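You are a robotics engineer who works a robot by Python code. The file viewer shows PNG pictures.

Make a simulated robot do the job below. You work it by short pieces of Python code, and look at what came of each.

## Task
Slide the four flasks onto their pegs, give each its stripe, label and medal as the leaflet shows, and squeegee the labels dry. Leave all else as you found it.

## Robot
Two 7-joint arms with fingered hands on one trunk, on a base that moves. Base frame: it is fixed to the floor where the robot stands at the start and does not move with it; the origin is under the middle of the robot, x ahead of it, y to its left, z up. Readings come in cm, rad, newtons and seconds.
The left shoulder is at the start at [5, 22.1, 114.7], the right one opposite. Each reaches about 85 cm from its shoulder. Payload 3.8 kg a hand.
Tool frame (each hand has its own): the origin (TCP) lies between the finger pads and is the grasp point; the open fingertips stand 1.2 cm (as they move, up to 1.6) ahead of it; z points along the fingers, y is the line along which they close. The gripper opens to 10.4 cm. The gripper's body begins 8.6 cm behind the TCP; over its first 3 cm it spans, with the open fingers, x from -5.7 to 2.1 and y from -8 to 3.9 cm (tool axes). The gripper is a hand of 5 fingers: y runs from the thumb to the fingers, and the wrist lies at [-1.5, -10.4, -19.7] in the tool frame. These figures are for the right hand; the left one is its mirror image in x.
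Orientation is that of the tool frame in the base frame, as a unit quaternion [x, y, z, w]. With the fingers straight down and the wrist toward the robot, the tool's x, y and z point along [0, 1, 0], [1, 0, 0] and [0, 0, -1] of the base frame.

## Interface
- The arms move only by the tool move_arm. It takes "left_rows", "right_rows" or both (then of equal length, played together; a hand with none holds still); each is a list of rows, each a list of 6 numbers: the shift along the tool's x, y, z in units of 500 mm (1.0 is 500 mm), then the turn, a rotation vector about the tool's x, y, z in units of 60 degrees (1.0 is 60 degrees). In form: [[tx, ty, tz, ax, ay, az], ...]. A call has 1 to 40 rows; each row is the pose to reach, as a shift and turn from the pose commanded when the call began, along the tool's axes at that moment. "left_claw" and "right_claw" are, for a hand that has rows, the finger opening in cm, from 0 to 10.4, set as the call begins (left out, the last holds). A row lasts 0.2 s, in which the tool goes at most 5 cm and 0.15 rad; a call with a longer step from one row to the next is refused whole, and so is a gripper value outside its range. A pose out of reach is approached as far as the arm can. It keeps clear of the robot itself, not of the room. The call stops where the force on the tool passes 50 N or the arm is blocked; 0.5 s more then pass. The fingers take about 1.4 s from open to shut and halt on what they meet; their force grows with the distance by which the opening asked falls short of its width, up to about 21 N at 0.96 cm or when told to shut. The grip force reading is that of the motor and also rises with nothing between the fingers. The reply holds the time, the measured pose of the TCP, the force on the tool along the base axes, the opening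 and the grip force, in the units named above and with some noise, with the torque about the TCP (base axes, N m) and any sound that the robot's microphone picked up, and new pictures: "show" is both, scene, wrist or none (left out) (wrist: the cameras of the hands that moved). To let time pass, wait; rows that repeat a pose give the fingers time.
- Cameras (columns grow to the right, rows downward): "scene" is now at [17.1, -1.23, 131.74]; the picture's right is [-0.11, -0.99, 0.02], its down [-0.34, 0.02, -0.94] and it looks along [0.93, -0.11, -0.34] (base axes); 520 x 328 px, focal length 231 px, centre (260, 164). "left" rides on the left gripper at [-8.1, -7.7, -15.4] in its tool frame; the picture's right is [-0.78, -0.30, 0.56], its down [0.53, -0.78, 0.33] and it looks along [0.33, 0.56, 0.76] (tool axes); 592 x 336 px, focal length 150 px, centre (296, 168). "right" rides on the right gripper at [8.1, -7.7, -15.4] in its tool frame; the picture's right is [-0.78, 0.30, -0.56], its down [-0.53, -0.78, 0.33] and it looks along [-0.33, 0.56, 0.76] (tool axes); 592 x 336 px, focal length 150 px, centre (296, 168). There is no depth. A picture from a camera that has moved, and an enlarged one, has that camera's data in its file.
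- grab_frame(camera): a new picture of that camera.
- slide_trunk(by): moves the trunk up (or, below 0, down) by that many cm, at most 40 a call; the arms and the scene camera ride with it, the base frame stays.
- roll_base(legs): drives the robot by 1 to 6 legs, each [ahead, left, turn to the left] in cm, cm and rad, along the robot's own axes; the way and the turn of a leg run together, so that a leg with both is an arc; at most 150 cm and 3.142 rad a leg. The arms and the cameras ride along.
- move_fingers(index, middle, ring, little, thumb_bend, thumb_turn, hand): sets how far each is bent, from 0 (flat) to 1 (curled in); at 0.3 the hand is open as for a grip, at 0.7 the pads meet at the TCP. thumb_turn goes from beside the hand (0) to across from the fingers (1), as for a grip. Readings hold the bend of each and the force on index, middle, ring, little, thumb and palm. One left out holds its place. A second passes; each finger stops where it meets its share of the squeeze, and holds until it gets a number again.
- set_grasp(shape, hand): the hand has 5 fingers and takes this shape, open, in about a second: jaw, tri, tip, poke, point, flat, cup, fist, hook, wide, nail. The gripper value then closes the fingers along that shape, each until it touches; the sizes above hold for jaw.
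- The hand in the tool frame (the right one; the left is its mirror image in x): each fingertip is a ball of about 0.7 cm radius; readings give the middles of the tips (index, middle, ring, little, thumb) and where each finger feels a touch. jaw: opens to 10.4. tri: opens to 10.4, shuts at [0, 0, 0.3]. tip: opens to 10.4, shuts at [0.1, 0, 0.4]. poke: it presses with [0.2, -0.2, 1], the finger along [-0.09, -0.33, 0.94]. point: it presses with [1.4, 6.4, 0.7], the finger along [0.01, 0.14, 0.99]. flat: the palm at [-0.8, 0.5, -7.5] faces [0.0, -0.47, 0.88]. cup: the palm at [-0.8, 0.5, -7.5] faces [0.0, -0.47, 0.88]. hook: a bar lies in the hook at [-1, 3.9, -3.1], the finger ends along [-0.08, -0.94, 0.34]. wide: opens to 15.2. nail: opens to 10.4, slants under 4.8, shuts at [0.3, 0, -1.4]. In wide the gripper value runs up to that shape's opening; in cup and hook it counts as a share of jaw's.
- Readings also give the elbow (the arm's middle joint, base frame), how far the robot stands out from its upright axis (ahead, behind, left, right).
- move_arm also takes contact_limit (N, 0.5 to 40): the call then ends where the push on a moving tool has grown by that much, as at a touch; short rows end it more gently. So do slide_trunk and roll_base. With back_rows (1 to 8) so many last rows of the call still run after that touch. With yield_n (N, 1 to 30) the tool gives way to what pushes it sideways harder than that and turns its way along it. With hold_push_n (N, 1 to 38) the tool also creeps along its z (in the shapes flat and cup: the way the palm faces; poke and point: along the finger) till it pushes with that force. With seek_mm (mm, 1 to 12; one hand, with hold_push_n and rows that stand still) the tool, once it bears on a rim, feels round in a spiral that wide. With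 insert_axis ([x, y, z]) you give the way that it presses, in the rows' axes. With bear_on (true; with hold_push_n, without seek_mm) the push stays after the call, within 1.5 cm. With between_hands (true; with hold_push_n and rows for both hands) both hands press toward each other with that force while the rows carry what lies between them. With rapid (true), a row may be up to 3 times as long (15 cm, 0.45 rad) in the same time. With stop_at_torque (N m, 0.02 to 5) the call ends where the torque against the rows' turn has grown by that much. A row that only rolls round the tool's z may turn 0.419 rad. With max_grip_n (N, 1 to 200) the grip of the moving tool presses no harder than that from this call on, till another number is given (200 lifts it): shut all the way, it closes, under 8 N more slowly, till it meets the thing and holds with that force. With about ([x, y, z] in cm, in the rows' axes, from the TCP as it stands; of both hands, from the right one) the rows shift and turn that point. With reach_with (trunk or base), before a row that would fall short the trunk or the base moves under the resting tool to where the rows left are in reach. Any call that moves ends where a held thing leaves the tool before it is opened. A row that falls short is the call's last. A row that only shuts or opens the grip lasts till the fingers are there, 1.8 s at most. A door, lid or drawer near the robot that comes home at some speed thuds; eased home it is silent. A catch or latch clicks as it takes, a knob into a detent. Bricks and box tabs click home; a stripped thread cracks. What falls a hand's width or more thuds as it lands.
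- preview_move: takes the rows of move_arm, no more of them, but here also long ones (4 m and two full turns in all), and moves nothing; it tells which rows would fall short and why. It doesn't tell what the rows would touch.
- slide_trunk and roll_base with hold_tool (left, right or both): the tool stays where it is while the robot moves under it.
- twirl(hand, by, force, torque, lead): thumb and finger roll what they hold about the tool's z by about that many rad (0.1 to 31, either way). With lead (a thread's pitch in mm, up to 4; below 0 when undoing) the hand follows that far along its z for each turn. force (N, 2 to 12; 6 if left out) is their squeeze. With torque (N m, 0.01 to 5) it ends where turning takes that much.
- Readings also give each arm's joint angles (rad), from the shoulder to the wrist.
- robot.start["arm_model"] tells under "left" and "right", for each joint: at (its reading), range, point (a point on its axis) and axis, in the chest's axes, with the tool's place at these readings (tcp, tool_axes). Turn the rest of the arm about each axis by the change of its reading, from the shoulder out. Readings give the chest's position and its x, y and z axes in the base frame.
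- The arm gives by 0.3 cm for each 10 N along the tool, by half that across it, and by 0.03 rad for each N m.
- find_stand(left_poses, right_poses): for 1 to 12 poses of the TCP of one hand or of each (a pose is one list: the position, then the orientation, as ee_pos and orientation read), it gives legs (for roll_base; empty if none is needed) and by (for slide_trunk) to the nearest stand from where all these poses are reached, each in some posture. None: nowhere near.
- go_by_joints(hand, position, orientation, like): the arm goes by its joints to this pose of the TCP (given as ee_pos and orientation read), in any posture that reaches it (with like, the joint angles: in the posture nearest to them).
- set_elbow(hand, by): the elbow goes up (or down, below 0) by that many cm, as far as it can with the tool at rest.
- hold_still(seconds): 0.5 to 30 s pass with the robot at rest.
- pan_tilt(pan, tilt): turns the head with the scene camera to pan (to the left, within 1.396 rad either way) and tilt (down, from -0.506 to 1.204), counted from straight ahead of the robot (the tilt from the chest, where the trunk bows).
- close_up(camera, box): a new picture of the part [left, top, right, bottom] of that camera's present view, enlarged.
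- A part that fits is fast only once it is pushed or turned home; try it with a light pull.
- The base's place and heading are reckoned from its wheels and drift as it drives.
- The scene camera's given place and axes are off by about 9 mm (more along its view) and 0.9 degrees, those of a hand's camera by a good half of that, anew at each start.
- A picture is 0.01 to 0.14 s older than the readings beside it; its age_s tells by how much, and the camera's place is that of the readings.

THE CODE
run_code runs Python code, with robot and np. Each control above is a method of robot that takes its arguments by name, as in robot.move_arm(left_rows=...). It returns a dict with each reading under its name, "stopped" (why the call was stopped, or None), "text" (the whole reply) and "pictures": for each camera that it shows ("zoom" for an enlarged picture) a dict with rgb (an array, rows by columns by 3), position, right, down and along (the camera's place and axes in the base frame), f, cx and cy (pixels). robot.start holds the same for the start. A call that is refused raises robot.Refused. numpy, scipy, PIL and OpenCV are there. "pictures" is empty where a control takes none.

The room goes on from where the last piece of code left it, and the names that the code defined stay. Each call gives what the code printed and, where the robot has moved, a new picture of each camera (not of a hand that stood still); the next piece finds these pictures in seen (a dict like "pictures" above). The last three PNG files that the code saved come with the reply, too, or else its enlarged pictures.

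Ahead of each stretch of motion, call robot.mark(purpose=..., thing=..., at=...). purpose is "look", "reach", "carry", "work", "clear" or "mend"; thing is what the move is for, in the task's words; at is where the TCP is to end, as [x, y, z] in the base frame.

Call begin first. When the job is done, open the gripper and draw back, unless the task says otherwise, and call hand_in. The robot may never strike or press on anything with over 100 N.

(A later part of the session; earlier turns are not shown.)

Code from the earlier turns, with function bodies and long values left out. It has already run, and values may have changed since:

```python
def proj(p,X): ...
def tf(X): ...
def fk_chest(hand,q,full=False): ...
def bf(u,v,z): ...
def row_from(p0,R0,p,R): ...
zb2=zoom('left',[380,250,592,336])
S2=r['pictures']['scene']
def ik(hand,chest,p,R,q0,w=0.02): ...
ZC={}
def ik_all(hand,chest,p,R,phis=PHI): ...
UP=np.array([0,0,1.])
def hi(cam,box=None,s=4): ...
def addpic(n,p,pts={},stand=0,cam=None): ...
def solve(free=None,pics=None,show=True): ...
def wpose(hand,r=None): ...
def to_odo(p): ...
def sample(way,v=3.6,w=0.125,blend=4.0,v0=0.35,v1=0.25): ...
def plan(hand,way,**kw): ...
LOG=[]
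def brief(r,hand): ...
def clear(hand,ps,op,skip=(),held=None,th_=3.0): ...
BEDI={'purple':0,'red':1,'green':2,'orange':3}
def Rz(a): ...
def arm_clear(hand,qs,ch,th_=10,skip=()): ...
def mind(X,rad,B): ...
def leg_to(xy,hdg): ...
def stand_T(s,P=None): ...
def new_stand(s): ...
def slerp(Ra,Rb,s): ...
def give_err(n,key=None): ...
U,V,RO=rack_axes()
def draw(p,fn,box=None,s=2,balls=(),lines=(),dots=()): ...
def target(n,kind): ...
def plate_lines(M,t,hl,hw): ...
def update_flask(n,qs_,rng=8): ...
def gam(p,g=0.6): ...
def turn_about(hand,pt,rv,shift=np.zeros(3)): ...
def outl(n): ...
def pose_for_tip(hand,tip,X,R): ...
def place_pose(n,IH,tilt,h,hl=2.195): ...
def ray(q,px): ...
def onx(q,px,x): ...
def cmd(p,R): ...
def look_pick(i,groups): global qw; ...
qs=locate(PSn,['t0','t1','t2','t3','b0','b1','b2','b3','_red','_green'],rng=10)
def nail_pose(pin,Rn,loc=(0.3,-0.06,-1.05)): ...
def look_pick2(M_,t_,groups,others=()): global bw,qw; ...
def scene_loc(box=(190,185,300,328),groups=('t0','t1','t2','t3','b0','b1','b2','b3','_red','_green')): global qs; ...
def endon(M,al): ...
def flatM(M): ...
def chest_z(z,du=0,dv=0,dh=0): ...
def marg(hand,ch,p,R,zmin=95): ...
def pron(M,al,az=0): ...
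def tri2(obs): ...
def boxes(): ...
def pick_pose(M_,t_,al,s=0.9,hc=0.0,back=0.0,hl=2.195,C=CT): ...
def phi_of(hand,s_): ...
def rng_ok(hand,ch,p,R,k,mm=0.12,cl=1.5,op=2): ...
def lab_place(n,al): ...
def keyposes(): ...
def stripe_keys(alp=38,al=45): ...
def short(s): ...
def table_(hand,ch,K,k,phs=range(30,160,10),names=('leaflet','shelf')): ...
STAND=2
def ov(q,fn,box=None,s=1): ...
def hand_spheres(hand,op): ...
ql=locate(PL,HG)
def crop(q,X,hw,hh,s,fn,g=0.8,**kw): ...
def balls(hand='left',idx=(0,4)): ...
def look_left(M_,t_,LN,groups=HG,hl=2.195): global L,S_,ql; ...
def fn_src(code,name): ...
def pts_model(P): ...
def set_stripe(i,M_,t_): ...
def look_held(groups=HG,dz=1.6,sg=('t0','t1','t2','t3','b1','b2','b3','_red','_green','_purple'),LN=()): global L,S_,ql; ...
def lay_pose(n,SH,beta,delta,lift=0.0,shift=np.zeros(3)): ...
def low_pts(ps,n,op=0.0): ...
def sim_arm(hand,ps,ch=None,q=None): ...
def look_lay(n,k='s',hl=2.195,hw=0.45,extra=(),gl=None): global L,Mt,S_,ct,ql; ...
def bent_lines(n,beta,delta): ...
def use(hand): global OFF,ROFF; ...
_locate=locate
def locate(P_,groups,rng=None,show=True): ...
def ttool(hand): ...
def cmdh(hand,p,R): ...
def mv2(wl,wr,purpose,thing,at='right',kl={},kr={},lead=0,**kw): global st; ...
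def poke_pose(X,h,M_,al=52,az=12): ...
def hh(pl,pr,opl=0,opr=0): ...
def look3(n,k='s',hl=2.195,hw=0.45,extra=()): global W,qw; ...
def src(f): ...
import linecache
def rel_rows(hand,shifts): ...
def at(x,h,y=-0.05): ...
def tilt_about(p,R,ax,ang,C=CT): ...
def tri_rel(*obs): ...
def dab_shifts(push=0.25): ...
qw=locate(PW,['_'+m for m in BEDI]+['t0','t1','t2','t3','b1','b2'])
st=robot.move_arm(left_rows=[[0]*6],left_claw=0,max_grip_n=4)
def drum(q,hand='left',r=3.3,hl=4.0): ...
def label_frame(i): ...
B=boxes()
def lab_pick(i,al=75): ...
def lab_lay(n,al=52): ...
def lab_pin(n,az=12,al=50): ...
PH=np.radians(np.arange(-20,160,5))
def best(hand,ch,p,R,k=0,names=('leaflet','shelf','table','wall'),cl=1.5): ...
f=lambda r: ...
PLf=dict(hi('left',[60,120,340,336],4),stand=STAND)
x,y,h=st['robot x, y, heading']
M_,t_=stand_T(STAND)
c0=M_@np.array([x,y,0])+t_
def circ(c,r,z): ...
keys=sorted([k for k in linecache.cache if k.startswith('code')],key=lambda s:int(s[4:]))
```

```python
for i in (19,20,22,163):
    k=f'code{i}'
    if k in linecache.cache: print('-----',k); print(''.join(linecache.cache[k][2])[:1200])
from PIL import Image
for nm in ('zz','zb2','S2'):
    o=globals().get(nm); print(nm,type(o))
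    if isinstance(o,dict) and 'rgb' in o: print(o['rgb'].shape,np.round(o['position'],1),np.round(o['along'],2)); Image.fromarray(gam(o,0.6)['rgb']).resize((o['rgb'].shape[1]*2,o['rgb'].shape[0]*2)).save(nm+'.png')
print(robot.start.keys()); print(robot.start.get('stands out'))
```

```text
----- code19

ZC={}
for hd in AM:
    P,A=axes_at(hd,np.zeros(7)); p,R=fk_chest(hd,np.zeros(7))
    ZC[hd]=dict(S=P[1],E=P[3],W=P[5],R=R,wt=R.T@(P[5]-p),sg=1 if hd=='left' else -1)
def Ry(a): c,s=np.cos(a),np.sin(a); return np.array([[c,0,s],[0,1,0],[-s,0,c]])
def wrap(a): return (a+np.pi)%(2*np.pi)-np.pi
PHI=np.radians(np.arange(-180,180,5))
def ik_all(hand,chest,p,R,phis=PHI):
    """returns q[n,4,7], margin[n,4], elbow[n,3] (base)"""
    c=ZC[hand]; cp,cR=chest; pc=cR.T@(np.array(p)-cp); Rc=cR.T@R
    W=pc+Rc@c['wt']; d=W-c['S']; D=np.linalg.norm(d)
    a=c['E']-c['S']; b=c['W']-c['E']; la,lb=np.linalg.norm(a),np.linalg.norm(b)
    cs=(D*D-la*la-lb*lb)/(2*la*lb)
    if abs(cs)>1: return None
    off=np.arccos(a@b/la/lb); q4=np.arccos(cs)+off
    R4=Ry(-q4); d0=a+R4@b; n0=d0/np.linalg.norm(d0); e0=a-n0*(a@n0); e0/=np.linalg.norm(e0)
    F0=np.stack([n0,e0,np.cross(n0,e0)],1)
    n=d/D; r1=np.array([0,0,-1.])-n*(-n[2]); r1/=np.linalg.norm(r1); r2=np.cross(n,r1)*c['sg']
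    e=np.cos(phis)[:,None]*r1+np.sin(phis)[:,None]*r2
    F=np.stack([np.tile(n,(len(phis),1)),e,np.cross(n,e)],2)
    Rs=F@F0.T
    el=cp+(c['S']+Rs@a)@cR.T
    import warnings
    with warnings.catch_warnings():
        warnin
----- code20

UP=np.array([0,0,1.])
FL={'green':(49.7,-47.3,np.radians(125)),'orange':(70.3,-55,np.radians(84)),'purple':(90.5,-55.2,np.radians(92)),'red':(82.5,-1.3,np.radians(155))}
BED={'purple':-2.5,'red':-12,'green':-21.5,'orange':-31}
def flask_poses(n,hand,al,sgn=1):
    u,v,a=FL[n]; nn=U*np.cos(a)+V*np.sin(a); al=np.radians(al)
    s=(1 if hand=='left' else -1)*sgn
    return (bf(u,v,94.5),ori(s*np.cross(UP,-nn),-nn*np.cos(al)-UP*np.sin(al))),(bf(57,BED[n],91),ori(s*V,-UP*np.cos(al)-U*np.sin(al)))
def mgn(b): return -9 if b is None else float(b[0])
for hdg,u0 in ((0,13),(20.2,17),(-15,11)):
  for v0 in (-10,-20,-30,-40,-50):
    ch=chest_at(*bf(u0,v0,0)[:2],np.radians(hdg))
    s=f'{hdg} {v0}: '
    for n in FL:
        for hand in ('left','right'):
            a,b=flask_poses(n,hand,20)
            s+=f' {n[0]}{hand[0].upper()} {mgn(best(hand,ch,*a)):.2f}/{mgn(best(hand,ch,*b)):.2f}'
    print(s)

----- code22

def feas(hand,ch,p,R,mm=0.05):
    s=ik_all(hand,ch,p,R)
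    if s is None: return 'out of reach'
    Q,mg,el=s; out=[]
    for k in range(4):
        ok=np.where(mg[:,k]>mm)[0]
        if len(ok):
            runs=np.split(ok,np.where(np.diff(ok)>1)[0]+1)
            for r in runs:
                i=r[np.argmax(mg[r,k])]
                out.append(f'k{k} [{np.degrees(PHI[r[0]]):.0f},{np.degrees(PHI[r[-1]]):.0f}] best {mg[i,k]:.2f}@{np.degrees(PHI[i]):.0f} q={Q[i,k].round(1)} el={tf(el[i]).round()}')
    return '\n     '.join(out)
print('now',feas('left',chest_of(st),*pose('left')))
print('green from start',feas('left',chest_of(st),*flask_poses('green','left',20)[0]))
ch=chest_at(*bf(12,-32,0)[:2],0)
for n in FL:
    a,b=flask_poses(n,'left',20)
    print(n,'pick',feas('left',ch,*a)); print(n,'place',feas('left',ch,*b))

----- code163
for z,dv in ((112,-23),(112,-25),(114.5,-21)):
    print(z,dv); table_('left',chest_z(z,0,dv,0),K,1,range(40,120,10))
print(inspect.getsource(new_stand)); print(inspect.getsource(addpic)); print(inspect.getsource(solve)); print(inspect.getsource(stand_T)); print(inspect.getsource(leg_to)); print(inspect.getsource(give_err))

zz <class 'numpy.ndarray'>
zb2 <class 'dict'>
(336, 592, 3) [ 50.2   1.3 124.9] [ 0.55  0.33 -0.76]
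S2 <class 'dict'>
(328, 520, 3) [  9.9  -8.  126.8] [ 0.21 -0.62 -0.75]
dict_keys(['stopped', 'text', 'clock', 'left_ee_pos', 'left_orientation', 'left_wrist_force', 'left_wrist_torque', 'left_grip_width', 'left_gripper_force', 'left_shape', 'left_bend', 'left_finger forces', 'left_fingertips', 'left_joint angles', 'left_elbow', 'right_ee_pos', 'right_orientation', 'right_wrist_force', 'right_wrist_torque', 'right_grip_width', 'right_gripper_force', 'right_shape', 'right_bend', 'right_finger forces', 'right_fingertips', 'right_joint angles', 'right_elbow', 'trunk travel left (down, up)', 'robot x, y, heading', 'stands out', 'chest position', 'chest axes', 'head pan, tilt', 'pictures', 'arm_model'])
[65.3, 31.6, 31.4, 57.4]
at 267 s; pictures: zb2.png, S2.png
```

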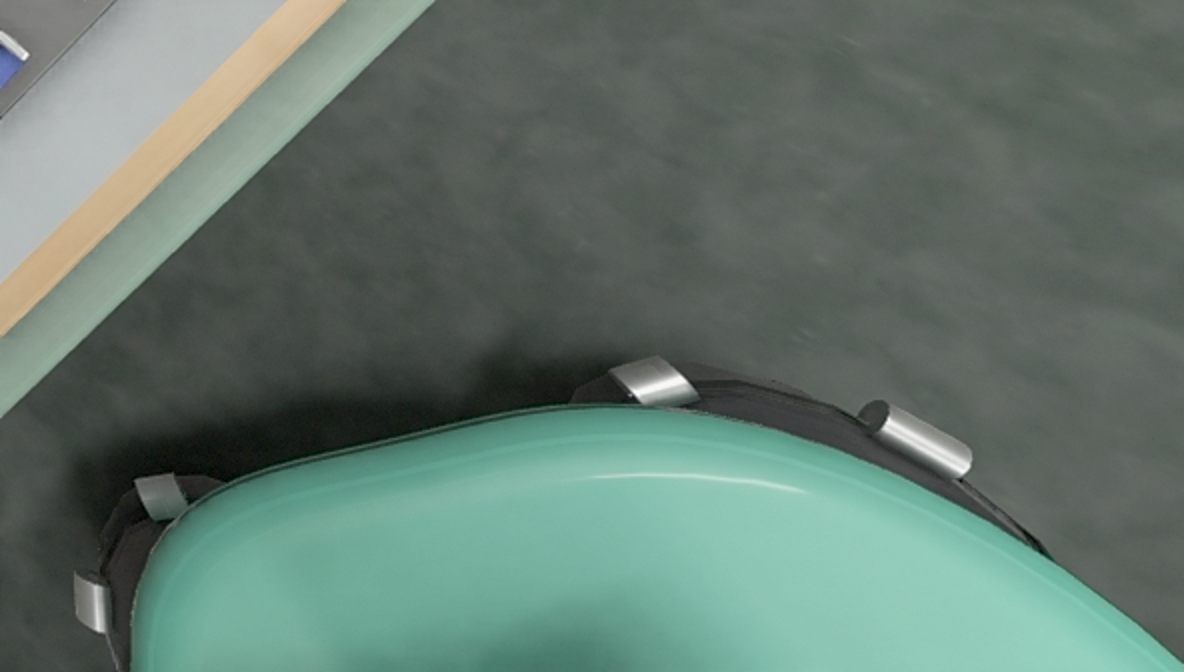

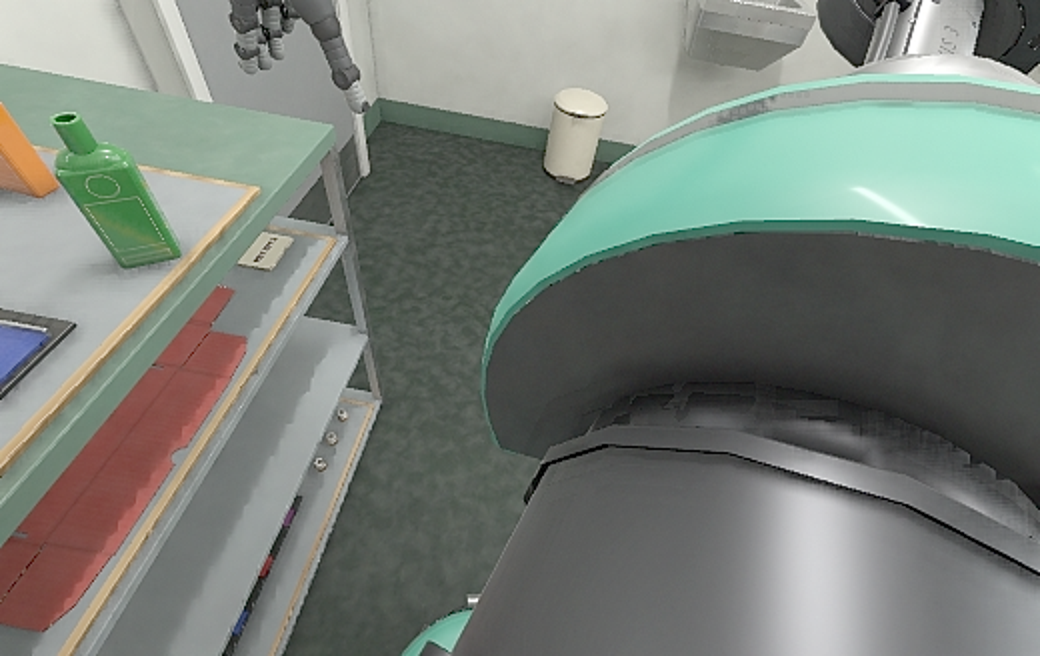

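```python
hp=lambda q,x,y:(q,np.array([x/2,y/2]))
X=tri2([hp(zb2,652,380),hp(S2,473,601)]); print('R fwd roller',X.round(1),[(proj(q,X)-p_).round(1) for q,p_ in (hp(zb2,652,380),hp(S2,473,601))])
def onz_(q,px,z): o,d=ray(q,px); return o+d*(z-o[2])/d[2]
for z in (X[2],):
    for nm,px in dict(Rf_out=(655,357),Rf_in=(610,372),Rf3=(697,398),Rdisc=(572,400),Lf=(135,480),Lf2=(175,475),Ldisc=(225,482),Lmid=(76,572),Rmid=(890,402),Rmid2=(972,455)).items():
        P_=onz_(zb2,np.array(px)/2,z); print(nm,P_.round(1),'r',np.hypot(*P_[:2]).round(1),'ang',np.degrees(np.arctan2(P_[1],P_[0])).round(0))
for z in (20,25):
    print(z,[onz_(zb2,np.array(px)/2,z).round(1).tolist() for px in ((300,455),(400,432),(500,412),(600,403),(200,500))])
for nm,px in (('top',(334,128)),('s1',(348,238)),('s2',(366,335)),('s3',(380,402))):
    o,d=ray(S2,np.array(px)/2); print(nm,[tf(o+d*(z-o[2])/d[2]).round(1).tolist() for z in ((86.4,) if nm=='top' else (65,60) if nm=='s1' else (40,35) if nm=='s2' else (18,12))])
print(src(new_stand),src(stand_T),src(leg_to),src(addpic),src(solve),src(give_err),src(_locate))
```

```text
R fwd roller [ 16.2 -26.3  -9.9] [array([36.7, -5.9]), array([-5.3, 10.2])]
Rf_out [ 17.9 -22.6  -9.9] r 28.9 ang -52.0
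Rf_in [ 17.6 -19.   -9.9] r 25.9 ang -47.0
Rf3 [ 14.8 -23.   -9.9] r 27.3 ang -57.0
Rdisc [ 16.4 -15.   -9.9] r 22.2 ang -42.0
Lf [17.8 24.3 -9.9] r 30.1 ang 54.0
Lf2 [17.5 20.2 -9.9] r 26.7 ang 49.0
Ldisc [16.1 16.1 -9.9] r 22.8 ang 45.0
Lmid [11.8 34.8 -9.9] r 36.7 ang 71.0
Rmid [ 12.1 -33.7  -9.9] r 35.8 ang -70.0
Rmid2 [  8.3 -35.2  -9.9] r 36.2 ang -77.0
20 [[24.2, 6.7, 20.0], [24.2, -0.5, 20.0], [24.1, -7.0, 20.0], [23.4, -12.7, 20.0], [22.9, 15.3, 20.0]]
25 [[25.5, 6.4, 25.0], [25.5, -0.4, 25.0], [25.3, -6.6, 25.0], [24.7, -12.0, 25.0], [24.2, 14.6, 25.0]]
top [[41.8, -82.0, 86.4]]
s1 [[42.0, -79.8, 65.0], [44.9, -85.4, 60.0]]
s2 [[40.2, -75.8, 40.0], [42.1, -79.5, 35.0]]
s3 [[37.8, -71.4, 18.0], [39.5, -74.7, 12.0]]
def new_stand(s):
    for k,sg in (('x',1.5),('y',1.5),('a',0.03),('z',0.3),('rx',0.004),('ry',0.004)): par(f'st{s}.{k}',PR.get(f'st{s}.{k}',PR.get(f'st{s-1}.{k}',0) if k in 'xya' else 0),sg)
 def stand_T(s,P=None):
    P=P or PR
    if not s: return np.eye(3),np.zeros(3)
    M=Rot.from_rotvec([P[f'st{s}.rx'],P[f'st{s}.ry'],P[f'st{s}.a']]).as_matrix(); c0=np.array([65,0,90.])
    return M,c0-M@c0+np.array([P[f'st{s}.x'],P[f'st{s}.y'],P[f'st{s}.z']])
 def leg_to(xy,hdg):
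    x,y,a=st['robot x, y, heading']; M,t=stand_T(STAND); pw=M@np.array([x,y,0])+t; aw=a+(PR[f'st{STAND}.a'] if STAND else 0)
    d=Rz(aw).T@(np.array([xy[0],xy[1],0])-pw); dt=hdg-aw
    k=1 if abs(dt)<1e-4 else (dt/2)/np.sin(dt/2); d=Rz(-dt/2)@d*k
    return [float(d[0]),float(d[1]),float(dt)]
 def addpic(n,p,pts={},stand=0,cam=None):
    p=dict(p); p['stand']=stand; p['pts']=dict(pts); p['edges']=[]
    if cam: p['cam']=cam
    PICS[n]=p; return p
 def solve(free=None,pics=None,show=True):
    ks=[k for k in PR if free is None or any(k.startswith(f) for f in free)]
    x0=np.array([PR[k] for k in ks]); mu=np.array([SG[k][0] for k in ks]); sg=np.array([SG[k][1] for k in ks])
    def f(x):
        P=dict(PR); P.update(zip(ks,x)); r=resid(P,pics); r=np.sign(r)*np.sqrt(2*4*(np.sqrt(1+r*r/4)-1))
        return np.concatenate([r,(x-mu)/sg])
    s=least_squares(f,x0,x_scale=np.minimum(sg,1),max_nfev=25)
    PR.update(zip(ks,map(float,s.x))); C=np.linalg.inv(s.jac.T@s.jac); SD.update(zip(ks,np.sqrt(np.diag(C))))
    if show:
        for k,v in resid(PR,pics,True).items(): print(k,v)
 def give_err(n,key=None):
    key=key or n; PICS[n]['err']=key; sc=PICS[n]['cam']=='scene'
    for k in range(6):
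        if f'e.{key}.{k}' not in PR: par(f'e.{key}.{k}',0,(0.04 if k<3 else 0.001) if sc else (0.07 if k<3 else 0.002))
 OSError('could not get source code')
at 267 s; pictures: none, as the robot has not moved
```

```python
c=ZC['left']; la,lb=np.linalg.norm(c['E']-c['S']),np.linalg.norm(c['W']-c['E']); print(la,lb,la+lb,c['wt'])
a=c['E']-c['S']; b=c['W']-c['E']; off=np.arccos(a@b/la/lb); print('q4 at full stretch',off)
for z in (104,101,99,97,95,93):
    ch=chest_z(z); S=tf(ch[0]+ch[1]@c['S']); s=f'{z} {S.round(1)}'
    for i in (0,1,2,3):
        s+=' | '
        for al in (65,75,85):
            p,R=lab_pick(i,al); W_=tf(p+R@c['wt']); s+=f' {np.hypot(W_[0]-S[0],W_[2]-S[2]):.1f}'
    print(s)
print([tf(lab_pick(i,75)[0]+lab_pick(i,75)[1]@c['wt']).round(1) for i in range(4)])
print(st['stands out'])
for s_ in LOG:
    if 'trunk travel left (down, up)' in s_: pass
print(sorted(set(tuple(s_['stands out'][1:2]) for s_ in LOG if 'stands out' in s_)))
```

```text
29.35084737053788 32.92693633554199 62.27778370607987 [  1.498 -10.448 -19.728]
q4 at full stretch 0.19093498973959894
104 [ 25.3  -9.1 102.9] |  69.2 65.4 61.7 |  68.0 64.2 60.4 |  66.8 63.0 59.2 |  65.5 61.7 58.0
101 [26.6 -9.1 99.7] |  68.5 64.7 60.9 |  67.3 63.5 59.7 |  66.0 62.3 58.5 |  64.8 61.0 57.2
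99 [27.6 -9.1 97.6] |  68.0 64.3 60.5 |  66.8 63.0 59.2 |  65.6 61.8 58.0 |  64.4 60.6 56.8
97 [28.5 -9.1 95.4] |  67.6 63.9 60.1 |  66.4 62.7 58.9 |  65.2 61.5 57.7 |  64.0 60.3 56.5
95 [29.6 -9.1 93.3] |  67.3 63.5 59.7 |  66.1 62.4 58.5 |  64.9 61.2 57.4 |  63.7 60.0 56.2
93 [30.6 -9.1 91.1] |  67.0 63.3 59.5 |  65.8 62.1 58.3 |  64.6 60.9 57.1 |  63.5 59.8 56.0
[array([ 89.8, -23.5, 113.4]), array([ 88.6, -29.2, 113.4]), array([ 87.3, -34.8, 113.4]), array([ 86.1, -40.5, 113.4])]
[43.0, 35.4, 57.9, 34.4]
[(31.6,), (35.4,)]
at 267 s; pictures: none, as the robot has not moved
```

```python
p,R=ttool('left'); X=p+R@[0,0.5,-1.5]
S_=crop(qs,X,150,140,3.4,'s.png',balls=balls()); W=crop(qw,X,120,110,4.2,'w.png',balls=balls()); L=crop(ql,X,190,170,2.7,'l.png',balls=balls())
print(st['left_fingertips'],st['left_bend'])
```

```text
[[-0.15, 1.19, 0.33], [0.77, -0.45, -4.73], [2.49, -0.72, -5.51], [3.64, -0.73, -6.17], [-0.02, -1.23, 0.27]] [0.66, 0.93, 0.95, 0.96, 0.66, 1.0]
at 267 s; pictures: s.png, w.png, l.png
```

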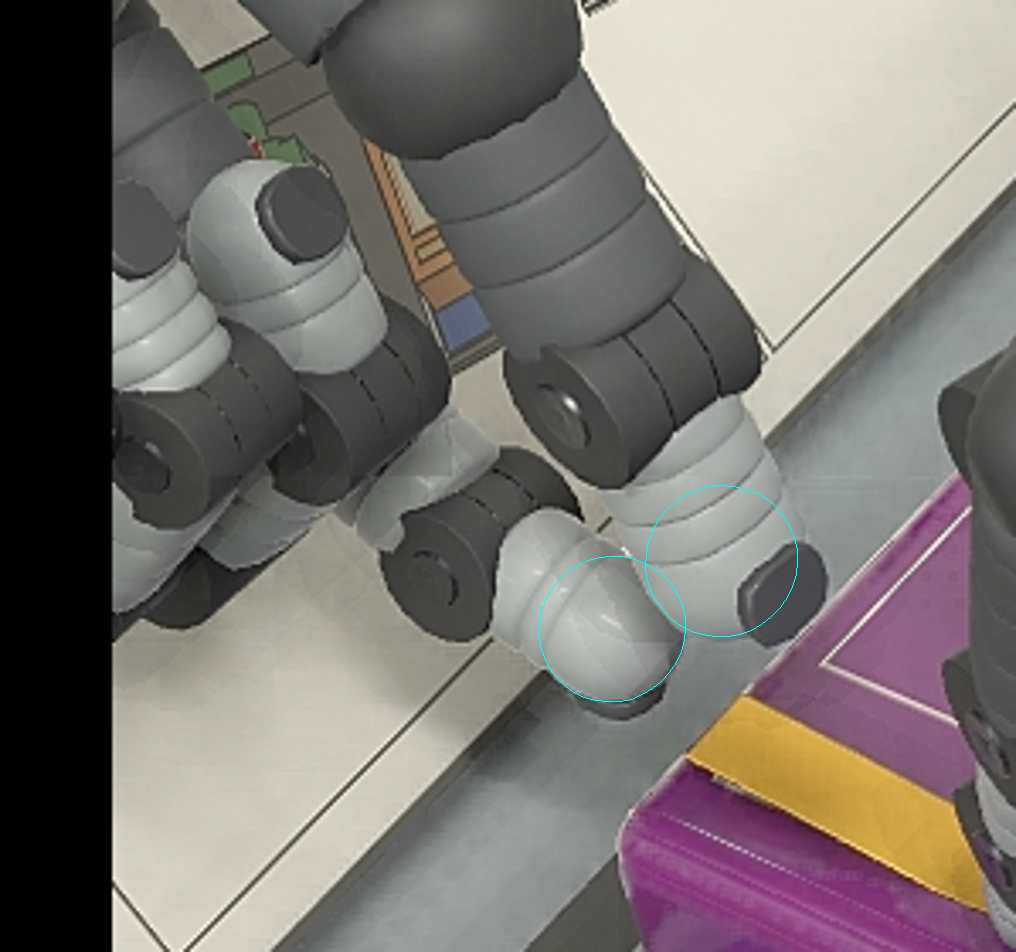

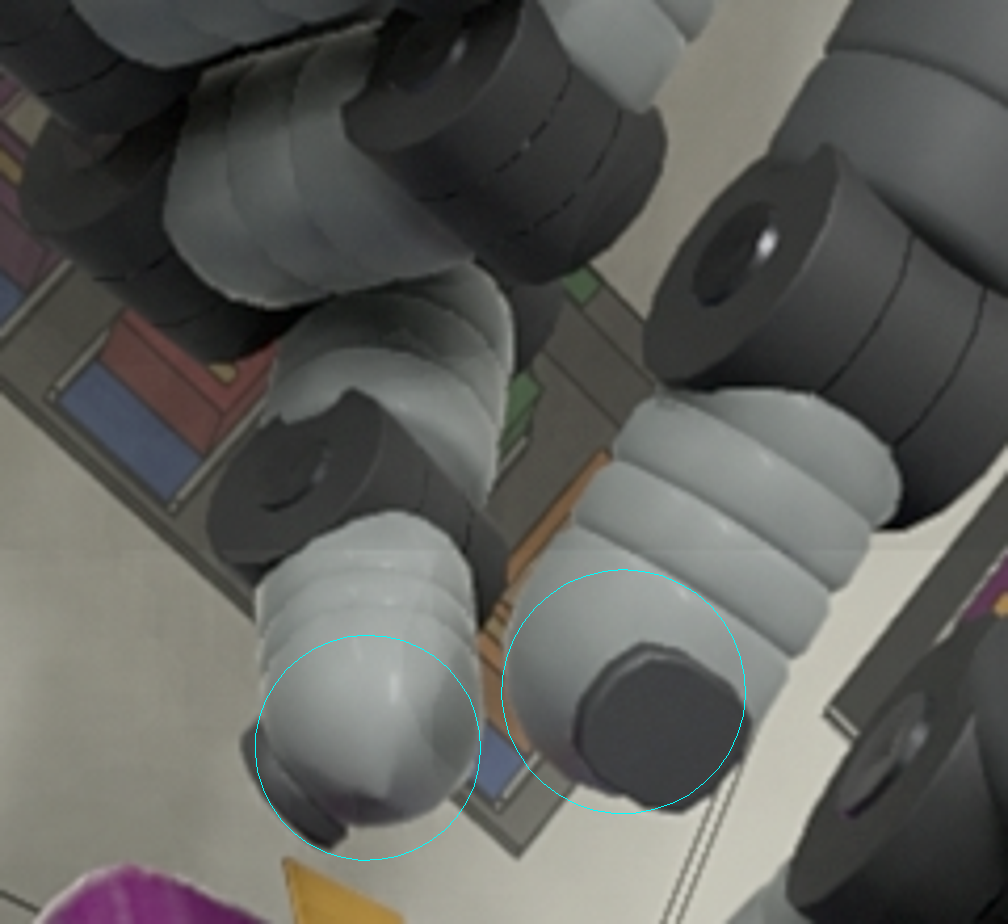

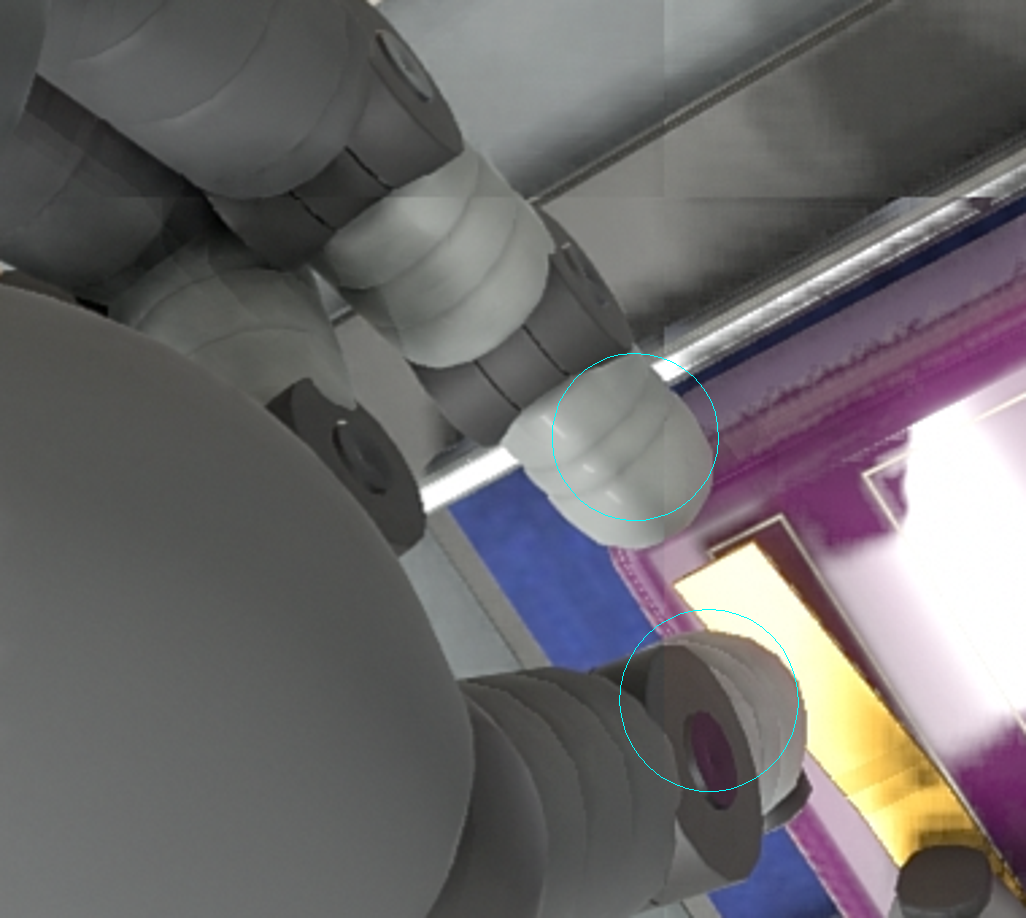

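```python
p,R=ttool('left')
def tl(*obs):
    X=tri2([(q,m(*x)) for q,m,x in obs]); return (R.T@(X-p)).round(2)
print('index DIP disc',tl((qs,S_,(436,580)),(qw,W,(295,475))))
print('thumb IP disc',tl((qs,S_,(561,418)),(qw,W,(733,255))))
print('index ball',tl((qs,S_,(612,630)),(qw,W,(370,715)),(ql,L,(635,470))))
print('thumb nail',tl((qs,S_,(783,594)),(qw,W,(665,728))))
def onx(q,px,x):
    o,d=ray(q,px); o=R.T@(o-p); d=R.T@d; return (o+d*(x-o[0])/d[0]).round(2)
print('index PIP/DIP far discs',onx(ql,L(403,63),-1.1),onx(ql,L(580,275),-0.85))
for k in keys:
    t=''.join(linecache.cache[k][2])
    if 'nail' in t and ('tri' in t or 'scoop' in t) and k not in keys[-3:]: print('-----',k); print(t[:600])
for s_ in LOG:
    for hd in ('left','right'):
        if s_.get(hd+'_shape')=='nail': print(round(s_['clock']),hd,s_[hd+'_grip_width'],s_[hd+'_fingertips'][0],s_[hd+'_fingertips'][4],s_[hd+'_bend'])
```

```text
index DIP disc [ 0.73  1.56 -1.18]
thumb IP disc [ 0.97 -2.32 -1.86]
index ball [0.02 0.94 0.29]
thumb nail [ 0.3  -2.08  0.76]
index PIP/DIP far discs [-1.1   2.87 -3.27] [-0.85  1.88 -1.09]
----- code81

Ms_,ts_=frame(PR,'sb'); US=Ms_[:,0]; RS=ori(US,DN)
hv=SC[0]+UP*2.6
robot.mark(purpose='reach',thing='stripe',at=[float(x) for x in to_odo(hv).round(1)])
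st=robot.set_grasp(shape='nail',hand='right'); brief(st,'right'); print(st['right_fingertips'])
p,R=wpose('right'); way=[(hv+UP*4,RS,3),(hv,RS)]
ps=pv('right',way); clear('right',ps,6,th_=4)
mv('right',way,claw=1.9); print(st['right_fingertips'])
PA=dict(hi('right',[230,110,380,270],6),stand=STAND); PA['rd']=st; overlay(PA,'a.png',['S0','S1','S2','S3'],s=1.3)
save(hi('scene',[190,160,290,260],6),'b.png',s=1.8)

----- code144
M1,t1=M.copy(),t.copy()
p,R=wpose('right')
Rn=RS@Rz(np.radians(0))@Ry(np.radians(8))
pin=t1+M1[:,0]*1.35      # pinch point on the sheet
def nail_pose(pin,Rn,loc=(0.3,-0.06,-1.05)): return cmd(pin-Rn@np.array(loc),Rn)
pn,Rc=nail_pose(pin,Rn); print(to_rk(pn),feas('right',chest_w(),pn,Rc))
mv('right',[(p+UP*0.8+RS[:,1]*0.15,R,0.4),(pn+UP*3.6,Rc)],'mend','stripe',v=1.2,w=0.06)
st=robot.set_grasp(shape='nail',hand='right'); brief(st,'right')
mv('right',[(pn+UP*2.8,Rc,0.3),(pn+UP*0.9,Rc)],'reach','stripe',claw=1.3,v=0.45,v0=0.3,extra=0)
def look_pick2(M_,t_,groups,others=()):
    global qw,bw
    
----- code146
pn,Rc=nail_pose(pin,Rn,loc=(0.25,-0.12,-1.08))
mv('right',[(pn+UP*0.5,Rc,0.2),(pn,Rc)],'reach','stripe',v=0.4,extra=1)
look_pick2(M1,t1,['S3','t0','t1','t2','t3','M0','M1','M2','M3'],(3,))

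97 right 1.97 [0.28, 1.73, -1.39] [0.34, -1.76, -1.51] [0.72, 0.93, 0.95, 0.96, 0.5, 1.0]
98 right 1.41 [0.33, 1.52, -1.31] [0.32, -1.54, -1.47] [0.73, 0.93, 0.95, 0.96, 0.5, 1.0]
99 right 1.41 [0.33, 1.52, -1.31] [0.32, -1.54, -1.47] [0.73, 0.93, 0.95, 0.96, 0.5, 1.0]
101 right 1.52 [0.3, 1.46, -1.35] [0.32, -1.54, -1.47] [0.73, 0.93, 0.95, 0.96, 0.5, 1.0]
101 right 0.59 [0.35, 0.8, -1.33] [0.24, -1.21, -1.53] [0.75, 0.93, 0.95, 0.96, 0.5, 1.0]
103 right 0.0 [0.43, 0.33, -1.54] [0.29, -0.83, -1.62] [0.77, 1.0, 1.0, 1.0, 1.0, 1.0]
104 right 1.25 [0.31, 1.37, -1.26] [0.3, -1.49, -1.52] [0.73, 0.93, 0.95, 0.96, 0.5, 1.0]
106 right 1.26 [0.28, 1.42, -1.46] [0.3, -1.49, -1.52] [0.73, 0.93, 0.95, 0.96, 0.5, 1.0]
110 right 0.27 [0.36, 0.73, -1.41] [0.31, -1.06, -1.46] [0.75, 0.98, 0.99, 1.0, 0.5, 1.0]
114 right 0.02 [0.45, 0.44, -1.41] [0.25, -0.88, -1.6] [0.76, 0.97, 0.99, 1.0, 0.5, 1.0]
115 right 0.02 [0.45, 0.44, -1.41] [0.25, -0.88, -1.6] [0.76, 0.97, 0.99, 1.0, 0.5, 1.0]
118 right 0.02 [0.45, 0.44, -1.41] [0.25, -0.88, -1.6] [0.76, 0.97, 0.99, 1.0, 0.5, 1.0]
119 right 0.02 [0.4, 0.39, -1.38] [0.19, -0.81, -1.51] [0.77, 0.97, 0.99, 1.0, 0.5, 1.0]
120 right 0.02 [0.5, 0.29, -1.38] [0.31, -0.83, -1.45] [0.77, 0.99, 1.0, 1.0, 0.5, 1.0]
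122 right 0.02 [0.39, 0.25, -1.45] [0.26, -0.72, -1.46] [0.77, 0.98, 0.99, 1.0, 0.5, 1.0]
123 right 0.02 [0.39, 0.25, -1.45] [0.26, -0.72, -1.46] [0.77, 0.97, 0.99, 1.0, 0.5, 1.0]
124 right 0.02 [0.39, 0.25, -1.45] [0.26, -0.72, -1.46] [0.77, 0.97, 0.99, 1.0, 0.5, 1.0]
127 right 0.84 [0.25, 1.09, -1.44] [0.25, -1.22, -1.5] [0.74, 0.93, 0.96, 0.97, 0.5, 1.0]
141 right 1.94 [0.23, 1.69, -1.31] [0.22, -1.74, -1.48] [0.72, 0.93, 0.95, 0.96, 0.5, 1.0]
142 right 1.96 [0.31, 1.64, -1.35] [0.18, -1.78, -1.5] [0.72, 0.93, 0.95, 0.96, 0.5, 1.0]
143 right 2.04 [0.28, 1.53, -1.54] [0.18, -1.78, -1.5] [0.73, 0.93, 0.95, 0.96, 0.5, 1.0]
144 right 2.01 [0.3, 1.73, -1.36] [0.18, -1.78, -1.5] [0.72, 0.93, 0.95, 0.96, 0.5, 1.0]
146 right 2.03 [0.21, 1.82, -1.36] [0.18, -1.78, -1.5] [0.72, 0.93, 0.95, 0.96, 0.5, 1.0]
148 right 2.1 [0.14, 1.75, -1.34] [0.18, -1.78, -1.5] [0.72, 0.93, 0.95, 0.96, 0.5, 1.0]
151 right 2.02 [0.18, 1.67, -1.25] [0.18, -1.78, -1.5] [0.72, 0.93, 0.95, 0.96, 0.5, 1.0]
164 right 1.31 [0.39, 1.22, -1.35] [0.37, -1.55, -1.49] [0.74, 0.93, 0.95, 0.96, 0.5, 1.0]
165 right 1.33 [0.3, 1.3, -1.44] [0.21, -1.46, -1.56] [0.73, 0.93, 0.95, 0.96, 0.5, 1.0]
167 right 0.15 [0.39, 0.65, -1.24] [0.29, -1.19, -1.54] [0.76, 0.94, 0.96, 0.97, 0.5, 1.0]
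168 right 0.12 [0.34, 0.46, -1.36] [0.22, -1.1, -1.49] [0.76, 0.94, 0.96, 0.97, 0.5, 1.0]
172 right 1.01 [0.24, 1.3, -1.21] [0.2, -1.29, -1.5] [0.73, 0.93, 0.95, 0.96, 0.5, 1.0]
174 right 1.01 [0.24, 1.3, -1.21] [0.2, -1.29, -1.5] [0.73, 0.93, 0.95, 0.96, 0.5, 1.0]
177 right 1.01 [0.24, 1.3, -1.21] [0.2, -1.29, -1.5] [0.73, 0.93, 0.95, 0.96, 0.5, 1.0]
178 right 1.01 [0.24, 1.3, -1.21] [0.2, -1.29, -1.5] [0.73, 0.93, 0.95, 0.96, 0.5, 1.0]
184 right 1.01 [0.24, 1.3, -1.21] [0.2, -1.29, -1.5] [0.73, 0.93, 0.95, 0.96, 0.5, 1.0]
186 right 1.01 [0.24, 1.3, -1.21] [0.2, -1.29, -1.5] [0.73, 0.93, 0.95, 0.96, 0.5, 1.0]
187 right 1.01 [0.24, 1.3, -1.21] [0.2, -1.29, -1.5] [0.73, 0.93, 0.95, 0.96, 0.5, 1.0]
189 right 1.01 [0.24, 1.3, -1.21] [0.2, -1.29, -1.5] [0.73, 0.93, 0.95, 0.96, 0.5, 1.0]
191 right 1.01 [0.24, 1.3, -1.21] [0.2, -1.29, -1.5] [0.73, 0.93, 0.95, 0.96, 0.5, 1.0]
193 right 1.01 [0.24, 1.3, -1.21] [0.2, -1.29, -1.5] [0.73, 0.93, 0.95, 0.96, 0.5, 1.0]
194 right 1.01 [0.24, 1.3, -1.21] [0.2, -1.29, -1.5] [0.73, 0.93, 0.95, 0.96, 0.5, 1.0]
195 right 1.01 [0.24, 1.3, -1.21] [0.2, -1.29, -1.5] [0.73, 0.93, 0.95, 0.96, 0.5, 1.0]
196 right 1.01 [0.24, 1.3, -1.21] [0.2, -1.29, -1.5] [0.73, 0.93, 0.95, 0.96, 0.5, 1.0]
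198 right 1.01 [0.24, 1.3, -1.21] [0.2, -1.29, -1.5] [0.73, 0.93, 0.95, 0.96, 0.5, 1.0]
at 267 s; pictures: none, as the robot has not moved
```

```python
ZT=100
def scoop_pose(i,al,w,x,h,yaw=0):
    """index ball centre x beyond the label's far edge and h above its plane, opening w"""
    M_,c=label_frame(i); R=Rz(np.radians(yaw))@endon(M_,al); X=c+M_[:,0]*(2.885+x)+UP*h
    return X-R@np.array([0.0,w/2+0.6,0.45]),R
for i,dv in ((3,-24),(2,-22),(1,-19),(0,-14.5)):
    ch=chest_z(ZT,0.5,dv,0)
    print(i,[f(best('left',ch,*scoop_pose(i,al,5,0,-1.2))) for al in (65,68,71,74)],[f(best('left',ch,*scoop_pose(i,al,0,-0.6,0.7))) for al in (72,75,78,81,84)],[f(best('left',ch,*scoop_pose(i,al,5,1.2,1.5))) for al in (72,75,78,81)])
for n,dv in (('green',-20),('green',-24),('orange',-19),('red',-10),('red',-14.5),('purple',-3),('purple',-6)):
    print(n,dv,[(du,f(best('left',chest_z(ZT,du,dv,0),*lab_lay(n))),f(best('right',chest_z(ZT,du,dv,0),*lab_pin(n)))) for du in (-8,-11,-14)])
```

```text
3 ['-1.00@  0', ' 0.41@100', ' 0.61@115', ' 0.67@110'] [' 0.31@ 55', ' 0.58@100', ' 0.68@105', ' 0.71@100', ' 0.73@ 95'] [' 0.36@ 55', ' 0.61@110', ' 0.67@105', ' 0.69@100']
2 ['-1.00@  0', '-1.00@  0', ' 0.49@120', ' 0.67@110'] ['-1.00@  0', ' 0.41@ 55', ' 0.63@100', ' 0.72@100', ' 0.75@ 95'] ['-1.00@  0', ' 0.46@100', ' 0.66@105', ' 0.69@100']
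1 ['-1.00@  0', '-1.00@  0', '-1.00@  0', ' 0.52@100'] ['-1.00@  0', '-1.00@  0', ' 0.43@ 40', ' 0.63@100', ' 0.75@ 95'] ['-1.00@  0', '-1.00@  0', ' 0.49@100', ' 0.68@100']
0 ['-1.00@  0', '-1.00@  0', '-1.00@  0', '-1.00@  0'] ['-1.00@  0', '-1.00@  0', '-1.00@  0', ' 0.42@ 10', ' 0.63@100'] ['-1.00@  0', '-1.00@  0', '-1.00@  0', ' 0.50@ 55']
green -20 [(-8, ' 0.17@ 85', ' 0.50@105'), (-11, ' 0.19@ 85', ' 0.47@105'), (-14, ' 0.24@ 90', ' 0.43@105')]
green -24 [(-8, ' 0.11@ 75', ' 0.37@110'), (-11, ' 0.16@ 80', ' 0.33@105'), (-14, ' 0.22@ 85', ' 0.28@105')]
orange -19 [(-8, ' 0.28@105', ' 0.73@100'), (-11, ' 0.33@105', ' 0.81@100'), (-14, ' 0.33@105', ' 0.76@ 95')]
red -10 [(-8, ' 0.19@ 85', ' 0.52@105'), (-11, ' 0.19@ 90', ' 0.48@105'), (-14, ' 0.24@ 90', ' 0.44@105')]
red -14.5 [(-8, ' 0.11@ 75', ' 0.36@110'), (-11, ' 0.16@ 80', ' 0.32@105'), (-14, ' 0.22@ 85', ' 0.27@105')]
purple -3 [(-8, ' 0.15@ 80', ' 0.44@110'), (-11, ' 0.21@ 85', ' 0.40@105'), (-14, ' 0.21@ 90', ' 0.36@105')]
purple -6 [(-8, ' 0.12@ 75', ' 0.33@110'), (-11, ' 0.17@ 80', ' 0.29@105'), (-14, ' 0.22@ 85', ' 0.24@105')]
at 267 s; pictures: none, as the robot has not moved
```

```python
Mt,ct=target('purple','s'); X_,Y_=Mt[:,0],Mt[:,1]
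p,R=wpose('left'); Rl=endon(label_frame(3)[0],72)
wl=[(p+UP*2.5+Mt[:,0]*0.3+U*1.0,R,1.5),(bf(66,0,100),slerp(R,Rl,0.35),5.0),(bf(73,-14,101),Rl)]
ps,rl=plan('left',wl,v=2.6); print(len(rl)); clear('left',ps,1.7,th_=5); qq=sim_arm('left',ps); qL=qq[-1]
pr,Rr=wpose('right'); pt,Rt=ttool('right'); x0=((pt+Rt@np.array(st['right_fingertips'][0])-ct)@Mt); print(x0.round(2))
sh=dab_shifts(0.25)[:-2]; prs=[(pr+s,Rr) for s in sh]
park=(bf(56,-30,99.5),Rr); prs+=sample([prs[-1],(pr+sh[-1]+UP*3-V*4,Rr,3),park],v=3.0,v0=0.5)
print(len(prs),[hh(ps[min(i,len(ps)-1)],x,1.7)[0] for i,x in enumerate(prs)]); qq=sim_arm('right',prs); qR=qq[-1]; clear('right',prs,0,th_=2)
# after the base shift and the trunk going down with the tools held
for hd,q,P_ in (('left',qL,ps[-1]),('right',qR,prs[-1])):
    for z in np.linspace(112,ZT,7):
        ch=chest_z(z,0.5,-23,0); q,e=ik(hd,ch,P_[0]-V*23+U*0.5,P_[1],q)
    print(hd,q.round(2),e.round(2),tf(fk_chest(hd,q,True)[2][3]@ch[1].T+ch[0]).round(1)); arm_clear(hd,[q],ch)
    if hd=='left': qL2=q
ps2=sample([(ps[-1][0]-V*23+U*0.5,Rl),scoop_pose(3,72,5,1.2,1.5),scoop_pose(3,69,5,0,-1.2)]); qq=sim_arm('left',ps2,ch,qL2)
```

```text
19
clearance {'beds': (3.7, 0, [-0.1, 1.5, 0.4]), 'purple': (1.4, 0, [-0.1, 1.5, 0.4]), 'leaflet': (1.9, 0, [-0.2, 1.8, -10.3])}
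end q [ 1.8   0.74 -1.32  1.53  1.42 -1.58  0.55] min margins [1.17 0.96 1.25 0.4  1.09 0.2  0.83] err 0.0
arm clearance {'leaflet': (3.1, 13, 2)}
[-1.99 -0.21 -0.5 ]
29 [1.93, 1.98, 2.42, 1.89, 2.0, 3.52, 4.94, 5.87, 6.32, 6.8, 7.52, 8.09, 8.78, 9.4, 10.18, 11.08, 11.89, 11.71, 11.17, 10.6, 10.17, 10.14, 10.45, 10.82, 11.36, 12.36, 13.44, 14.19, 14.72]
end q [ 1.3   1.14 -1.22  2.27  2.13 -0.39 -0.76] min margins [1.3  0.51 0.93 0.24 0.73 1.56 2.24] err 0.0
arm clearance {'table': (3.4, 12, 2), 'orange': (3.9, 6, 5), 'beds': (5.7, 12, 4), 'green': (5.7, 12, 5)}
clearance {'beds': (1.8, 0, [0.1, -0.7, 0.3]), 'purple': (-0.7, 14, [0.1, -0.7, 0.3]), 'red': (0.8, 0, [0.0, -4.0, -5.5])}
left [ 2.16  0.71 -1.15  1.52  1.52 -1.87  0.59] 0.0 [ 50.6 -15.1 105. ]
arm clearance {'table': (9.1, 0, 0), 'beds': (8.2, 0, 2), 'green': (6.0, 0, 2), 'purple': (9.7, 0, 2), 'red': (5.8, 0, 2)}
right [ 1.78  1.18 -1.06  2.41  2.04 -0.51 -0.23] 0.0 [  41.1 -102.4   97.9]
arm clearance {'table': (2.9, 0, 2)}
end q [ 2.11  0.12 -1.3   0.51  1.35 -1.59  0.16] min margins [0.81 0.49 1.27 0.42 1.36 0.16 2.44] err 0.0
arm clearance {'green': (5.5, 1, 2), 'red': (5.8, 0, 2), 'orange': (5.2, 7, 2)}
at 267 s; pictures: none, as the robot has not moved
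```

```python
prs=[(pr+s,Rr) for s in sh]; park=(bf(58,-28,99.5),Rr); prs+=sample([prs[-1],(pr+sh[-1]+UP*3-V*4,Rr,3),park],v=3.0,v0=0.5)
rr=[[float(x) for x in row_from(pr,Rr,a,b)] for a,b in prs]
n=max(len(rl),len(rr)); rl+=[rl[-1]]*(n-len(rl)); rr+=[rr[-1]]*(n-len(rr))
robot.mark(purpose='work',thing='stripe on the purple flask',at=[float(x) for x in to_odo(park[0]).round(1)])
st=robot.move_arm(left_rows=rl,right_rows=rr,left_claw=5.0,max_grip_n=200); LOG.append(st); brief(st,'left'); brief(st,'right'); print(st['left_fingertips'])
scene_loc((190,140,450,328),['t0','t1','t2','t3','b0','b1','b2','b3']+['_'+m for m in BEDI])
update_flask('purple',[qs],rng=12); Mt,ct=target('purple','s')
G=crop(qs,ct,110,80,4.5,'g.png',lines=[plate_lines(Mt,ct,2.195,0.45)])
PL=dict(hi('left',[200,60,420,300],5),stand=STAND); draw(gam(PL,0.8),'l.png',None,0.9)
```

```text
t=273.9 stop=None left rk=[ 4.64  1.63 12.91] F=[0.2, 0.2, 0.5] T=[-0.02, 0.01, 0.03] w=4.9 gf=0.0 ff=[0.0, 0.0, 0.0, 0.0, 0.0, 0.0] el=[ 45.   9. 114.] q=[1.829, 0.745, -1.358, 1.532, 1.438, -1.564, 0.562]
   | left joints allow a turn about the tool's z of: [1.571, -1.92]
   | right joints allow a turn about the tool's z of: [0.175, -5.061]
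t=273.9 stop=None right rk=[-10.09 -12.08  11.26] F=[-0.6, 0.0, -0.8] T=[0.01, 0.0, 0.0] w=0.01 gf=0.1 ff=[0.0, 0.0, 0.0, 0.0, 0.0, 0.0] el=[ 40. -74. 122.] q=[2.396, 0.841, -2.398, 2.19, 0.988, 0.335, 0.686]
   | left joints allow a turn about the tool's z of: [1.571, -1.92]
   | right joints allow a turn about the tool's z of: [0.175, -5.061]
[[-0.03, 3.23, 0.43], [0.77, -0.45, -4.73], [2.49, -0.72, -5.51], [3.64, -0.73, -6.17], [0.0, -3.31, 0.25]]
purple 33 rms 0.22 [-9.948 14.242 -0.007] -> [-9.949 14.262 -0.007]
at 274 s; pictures: scene, right, left, g.png, l.png
```

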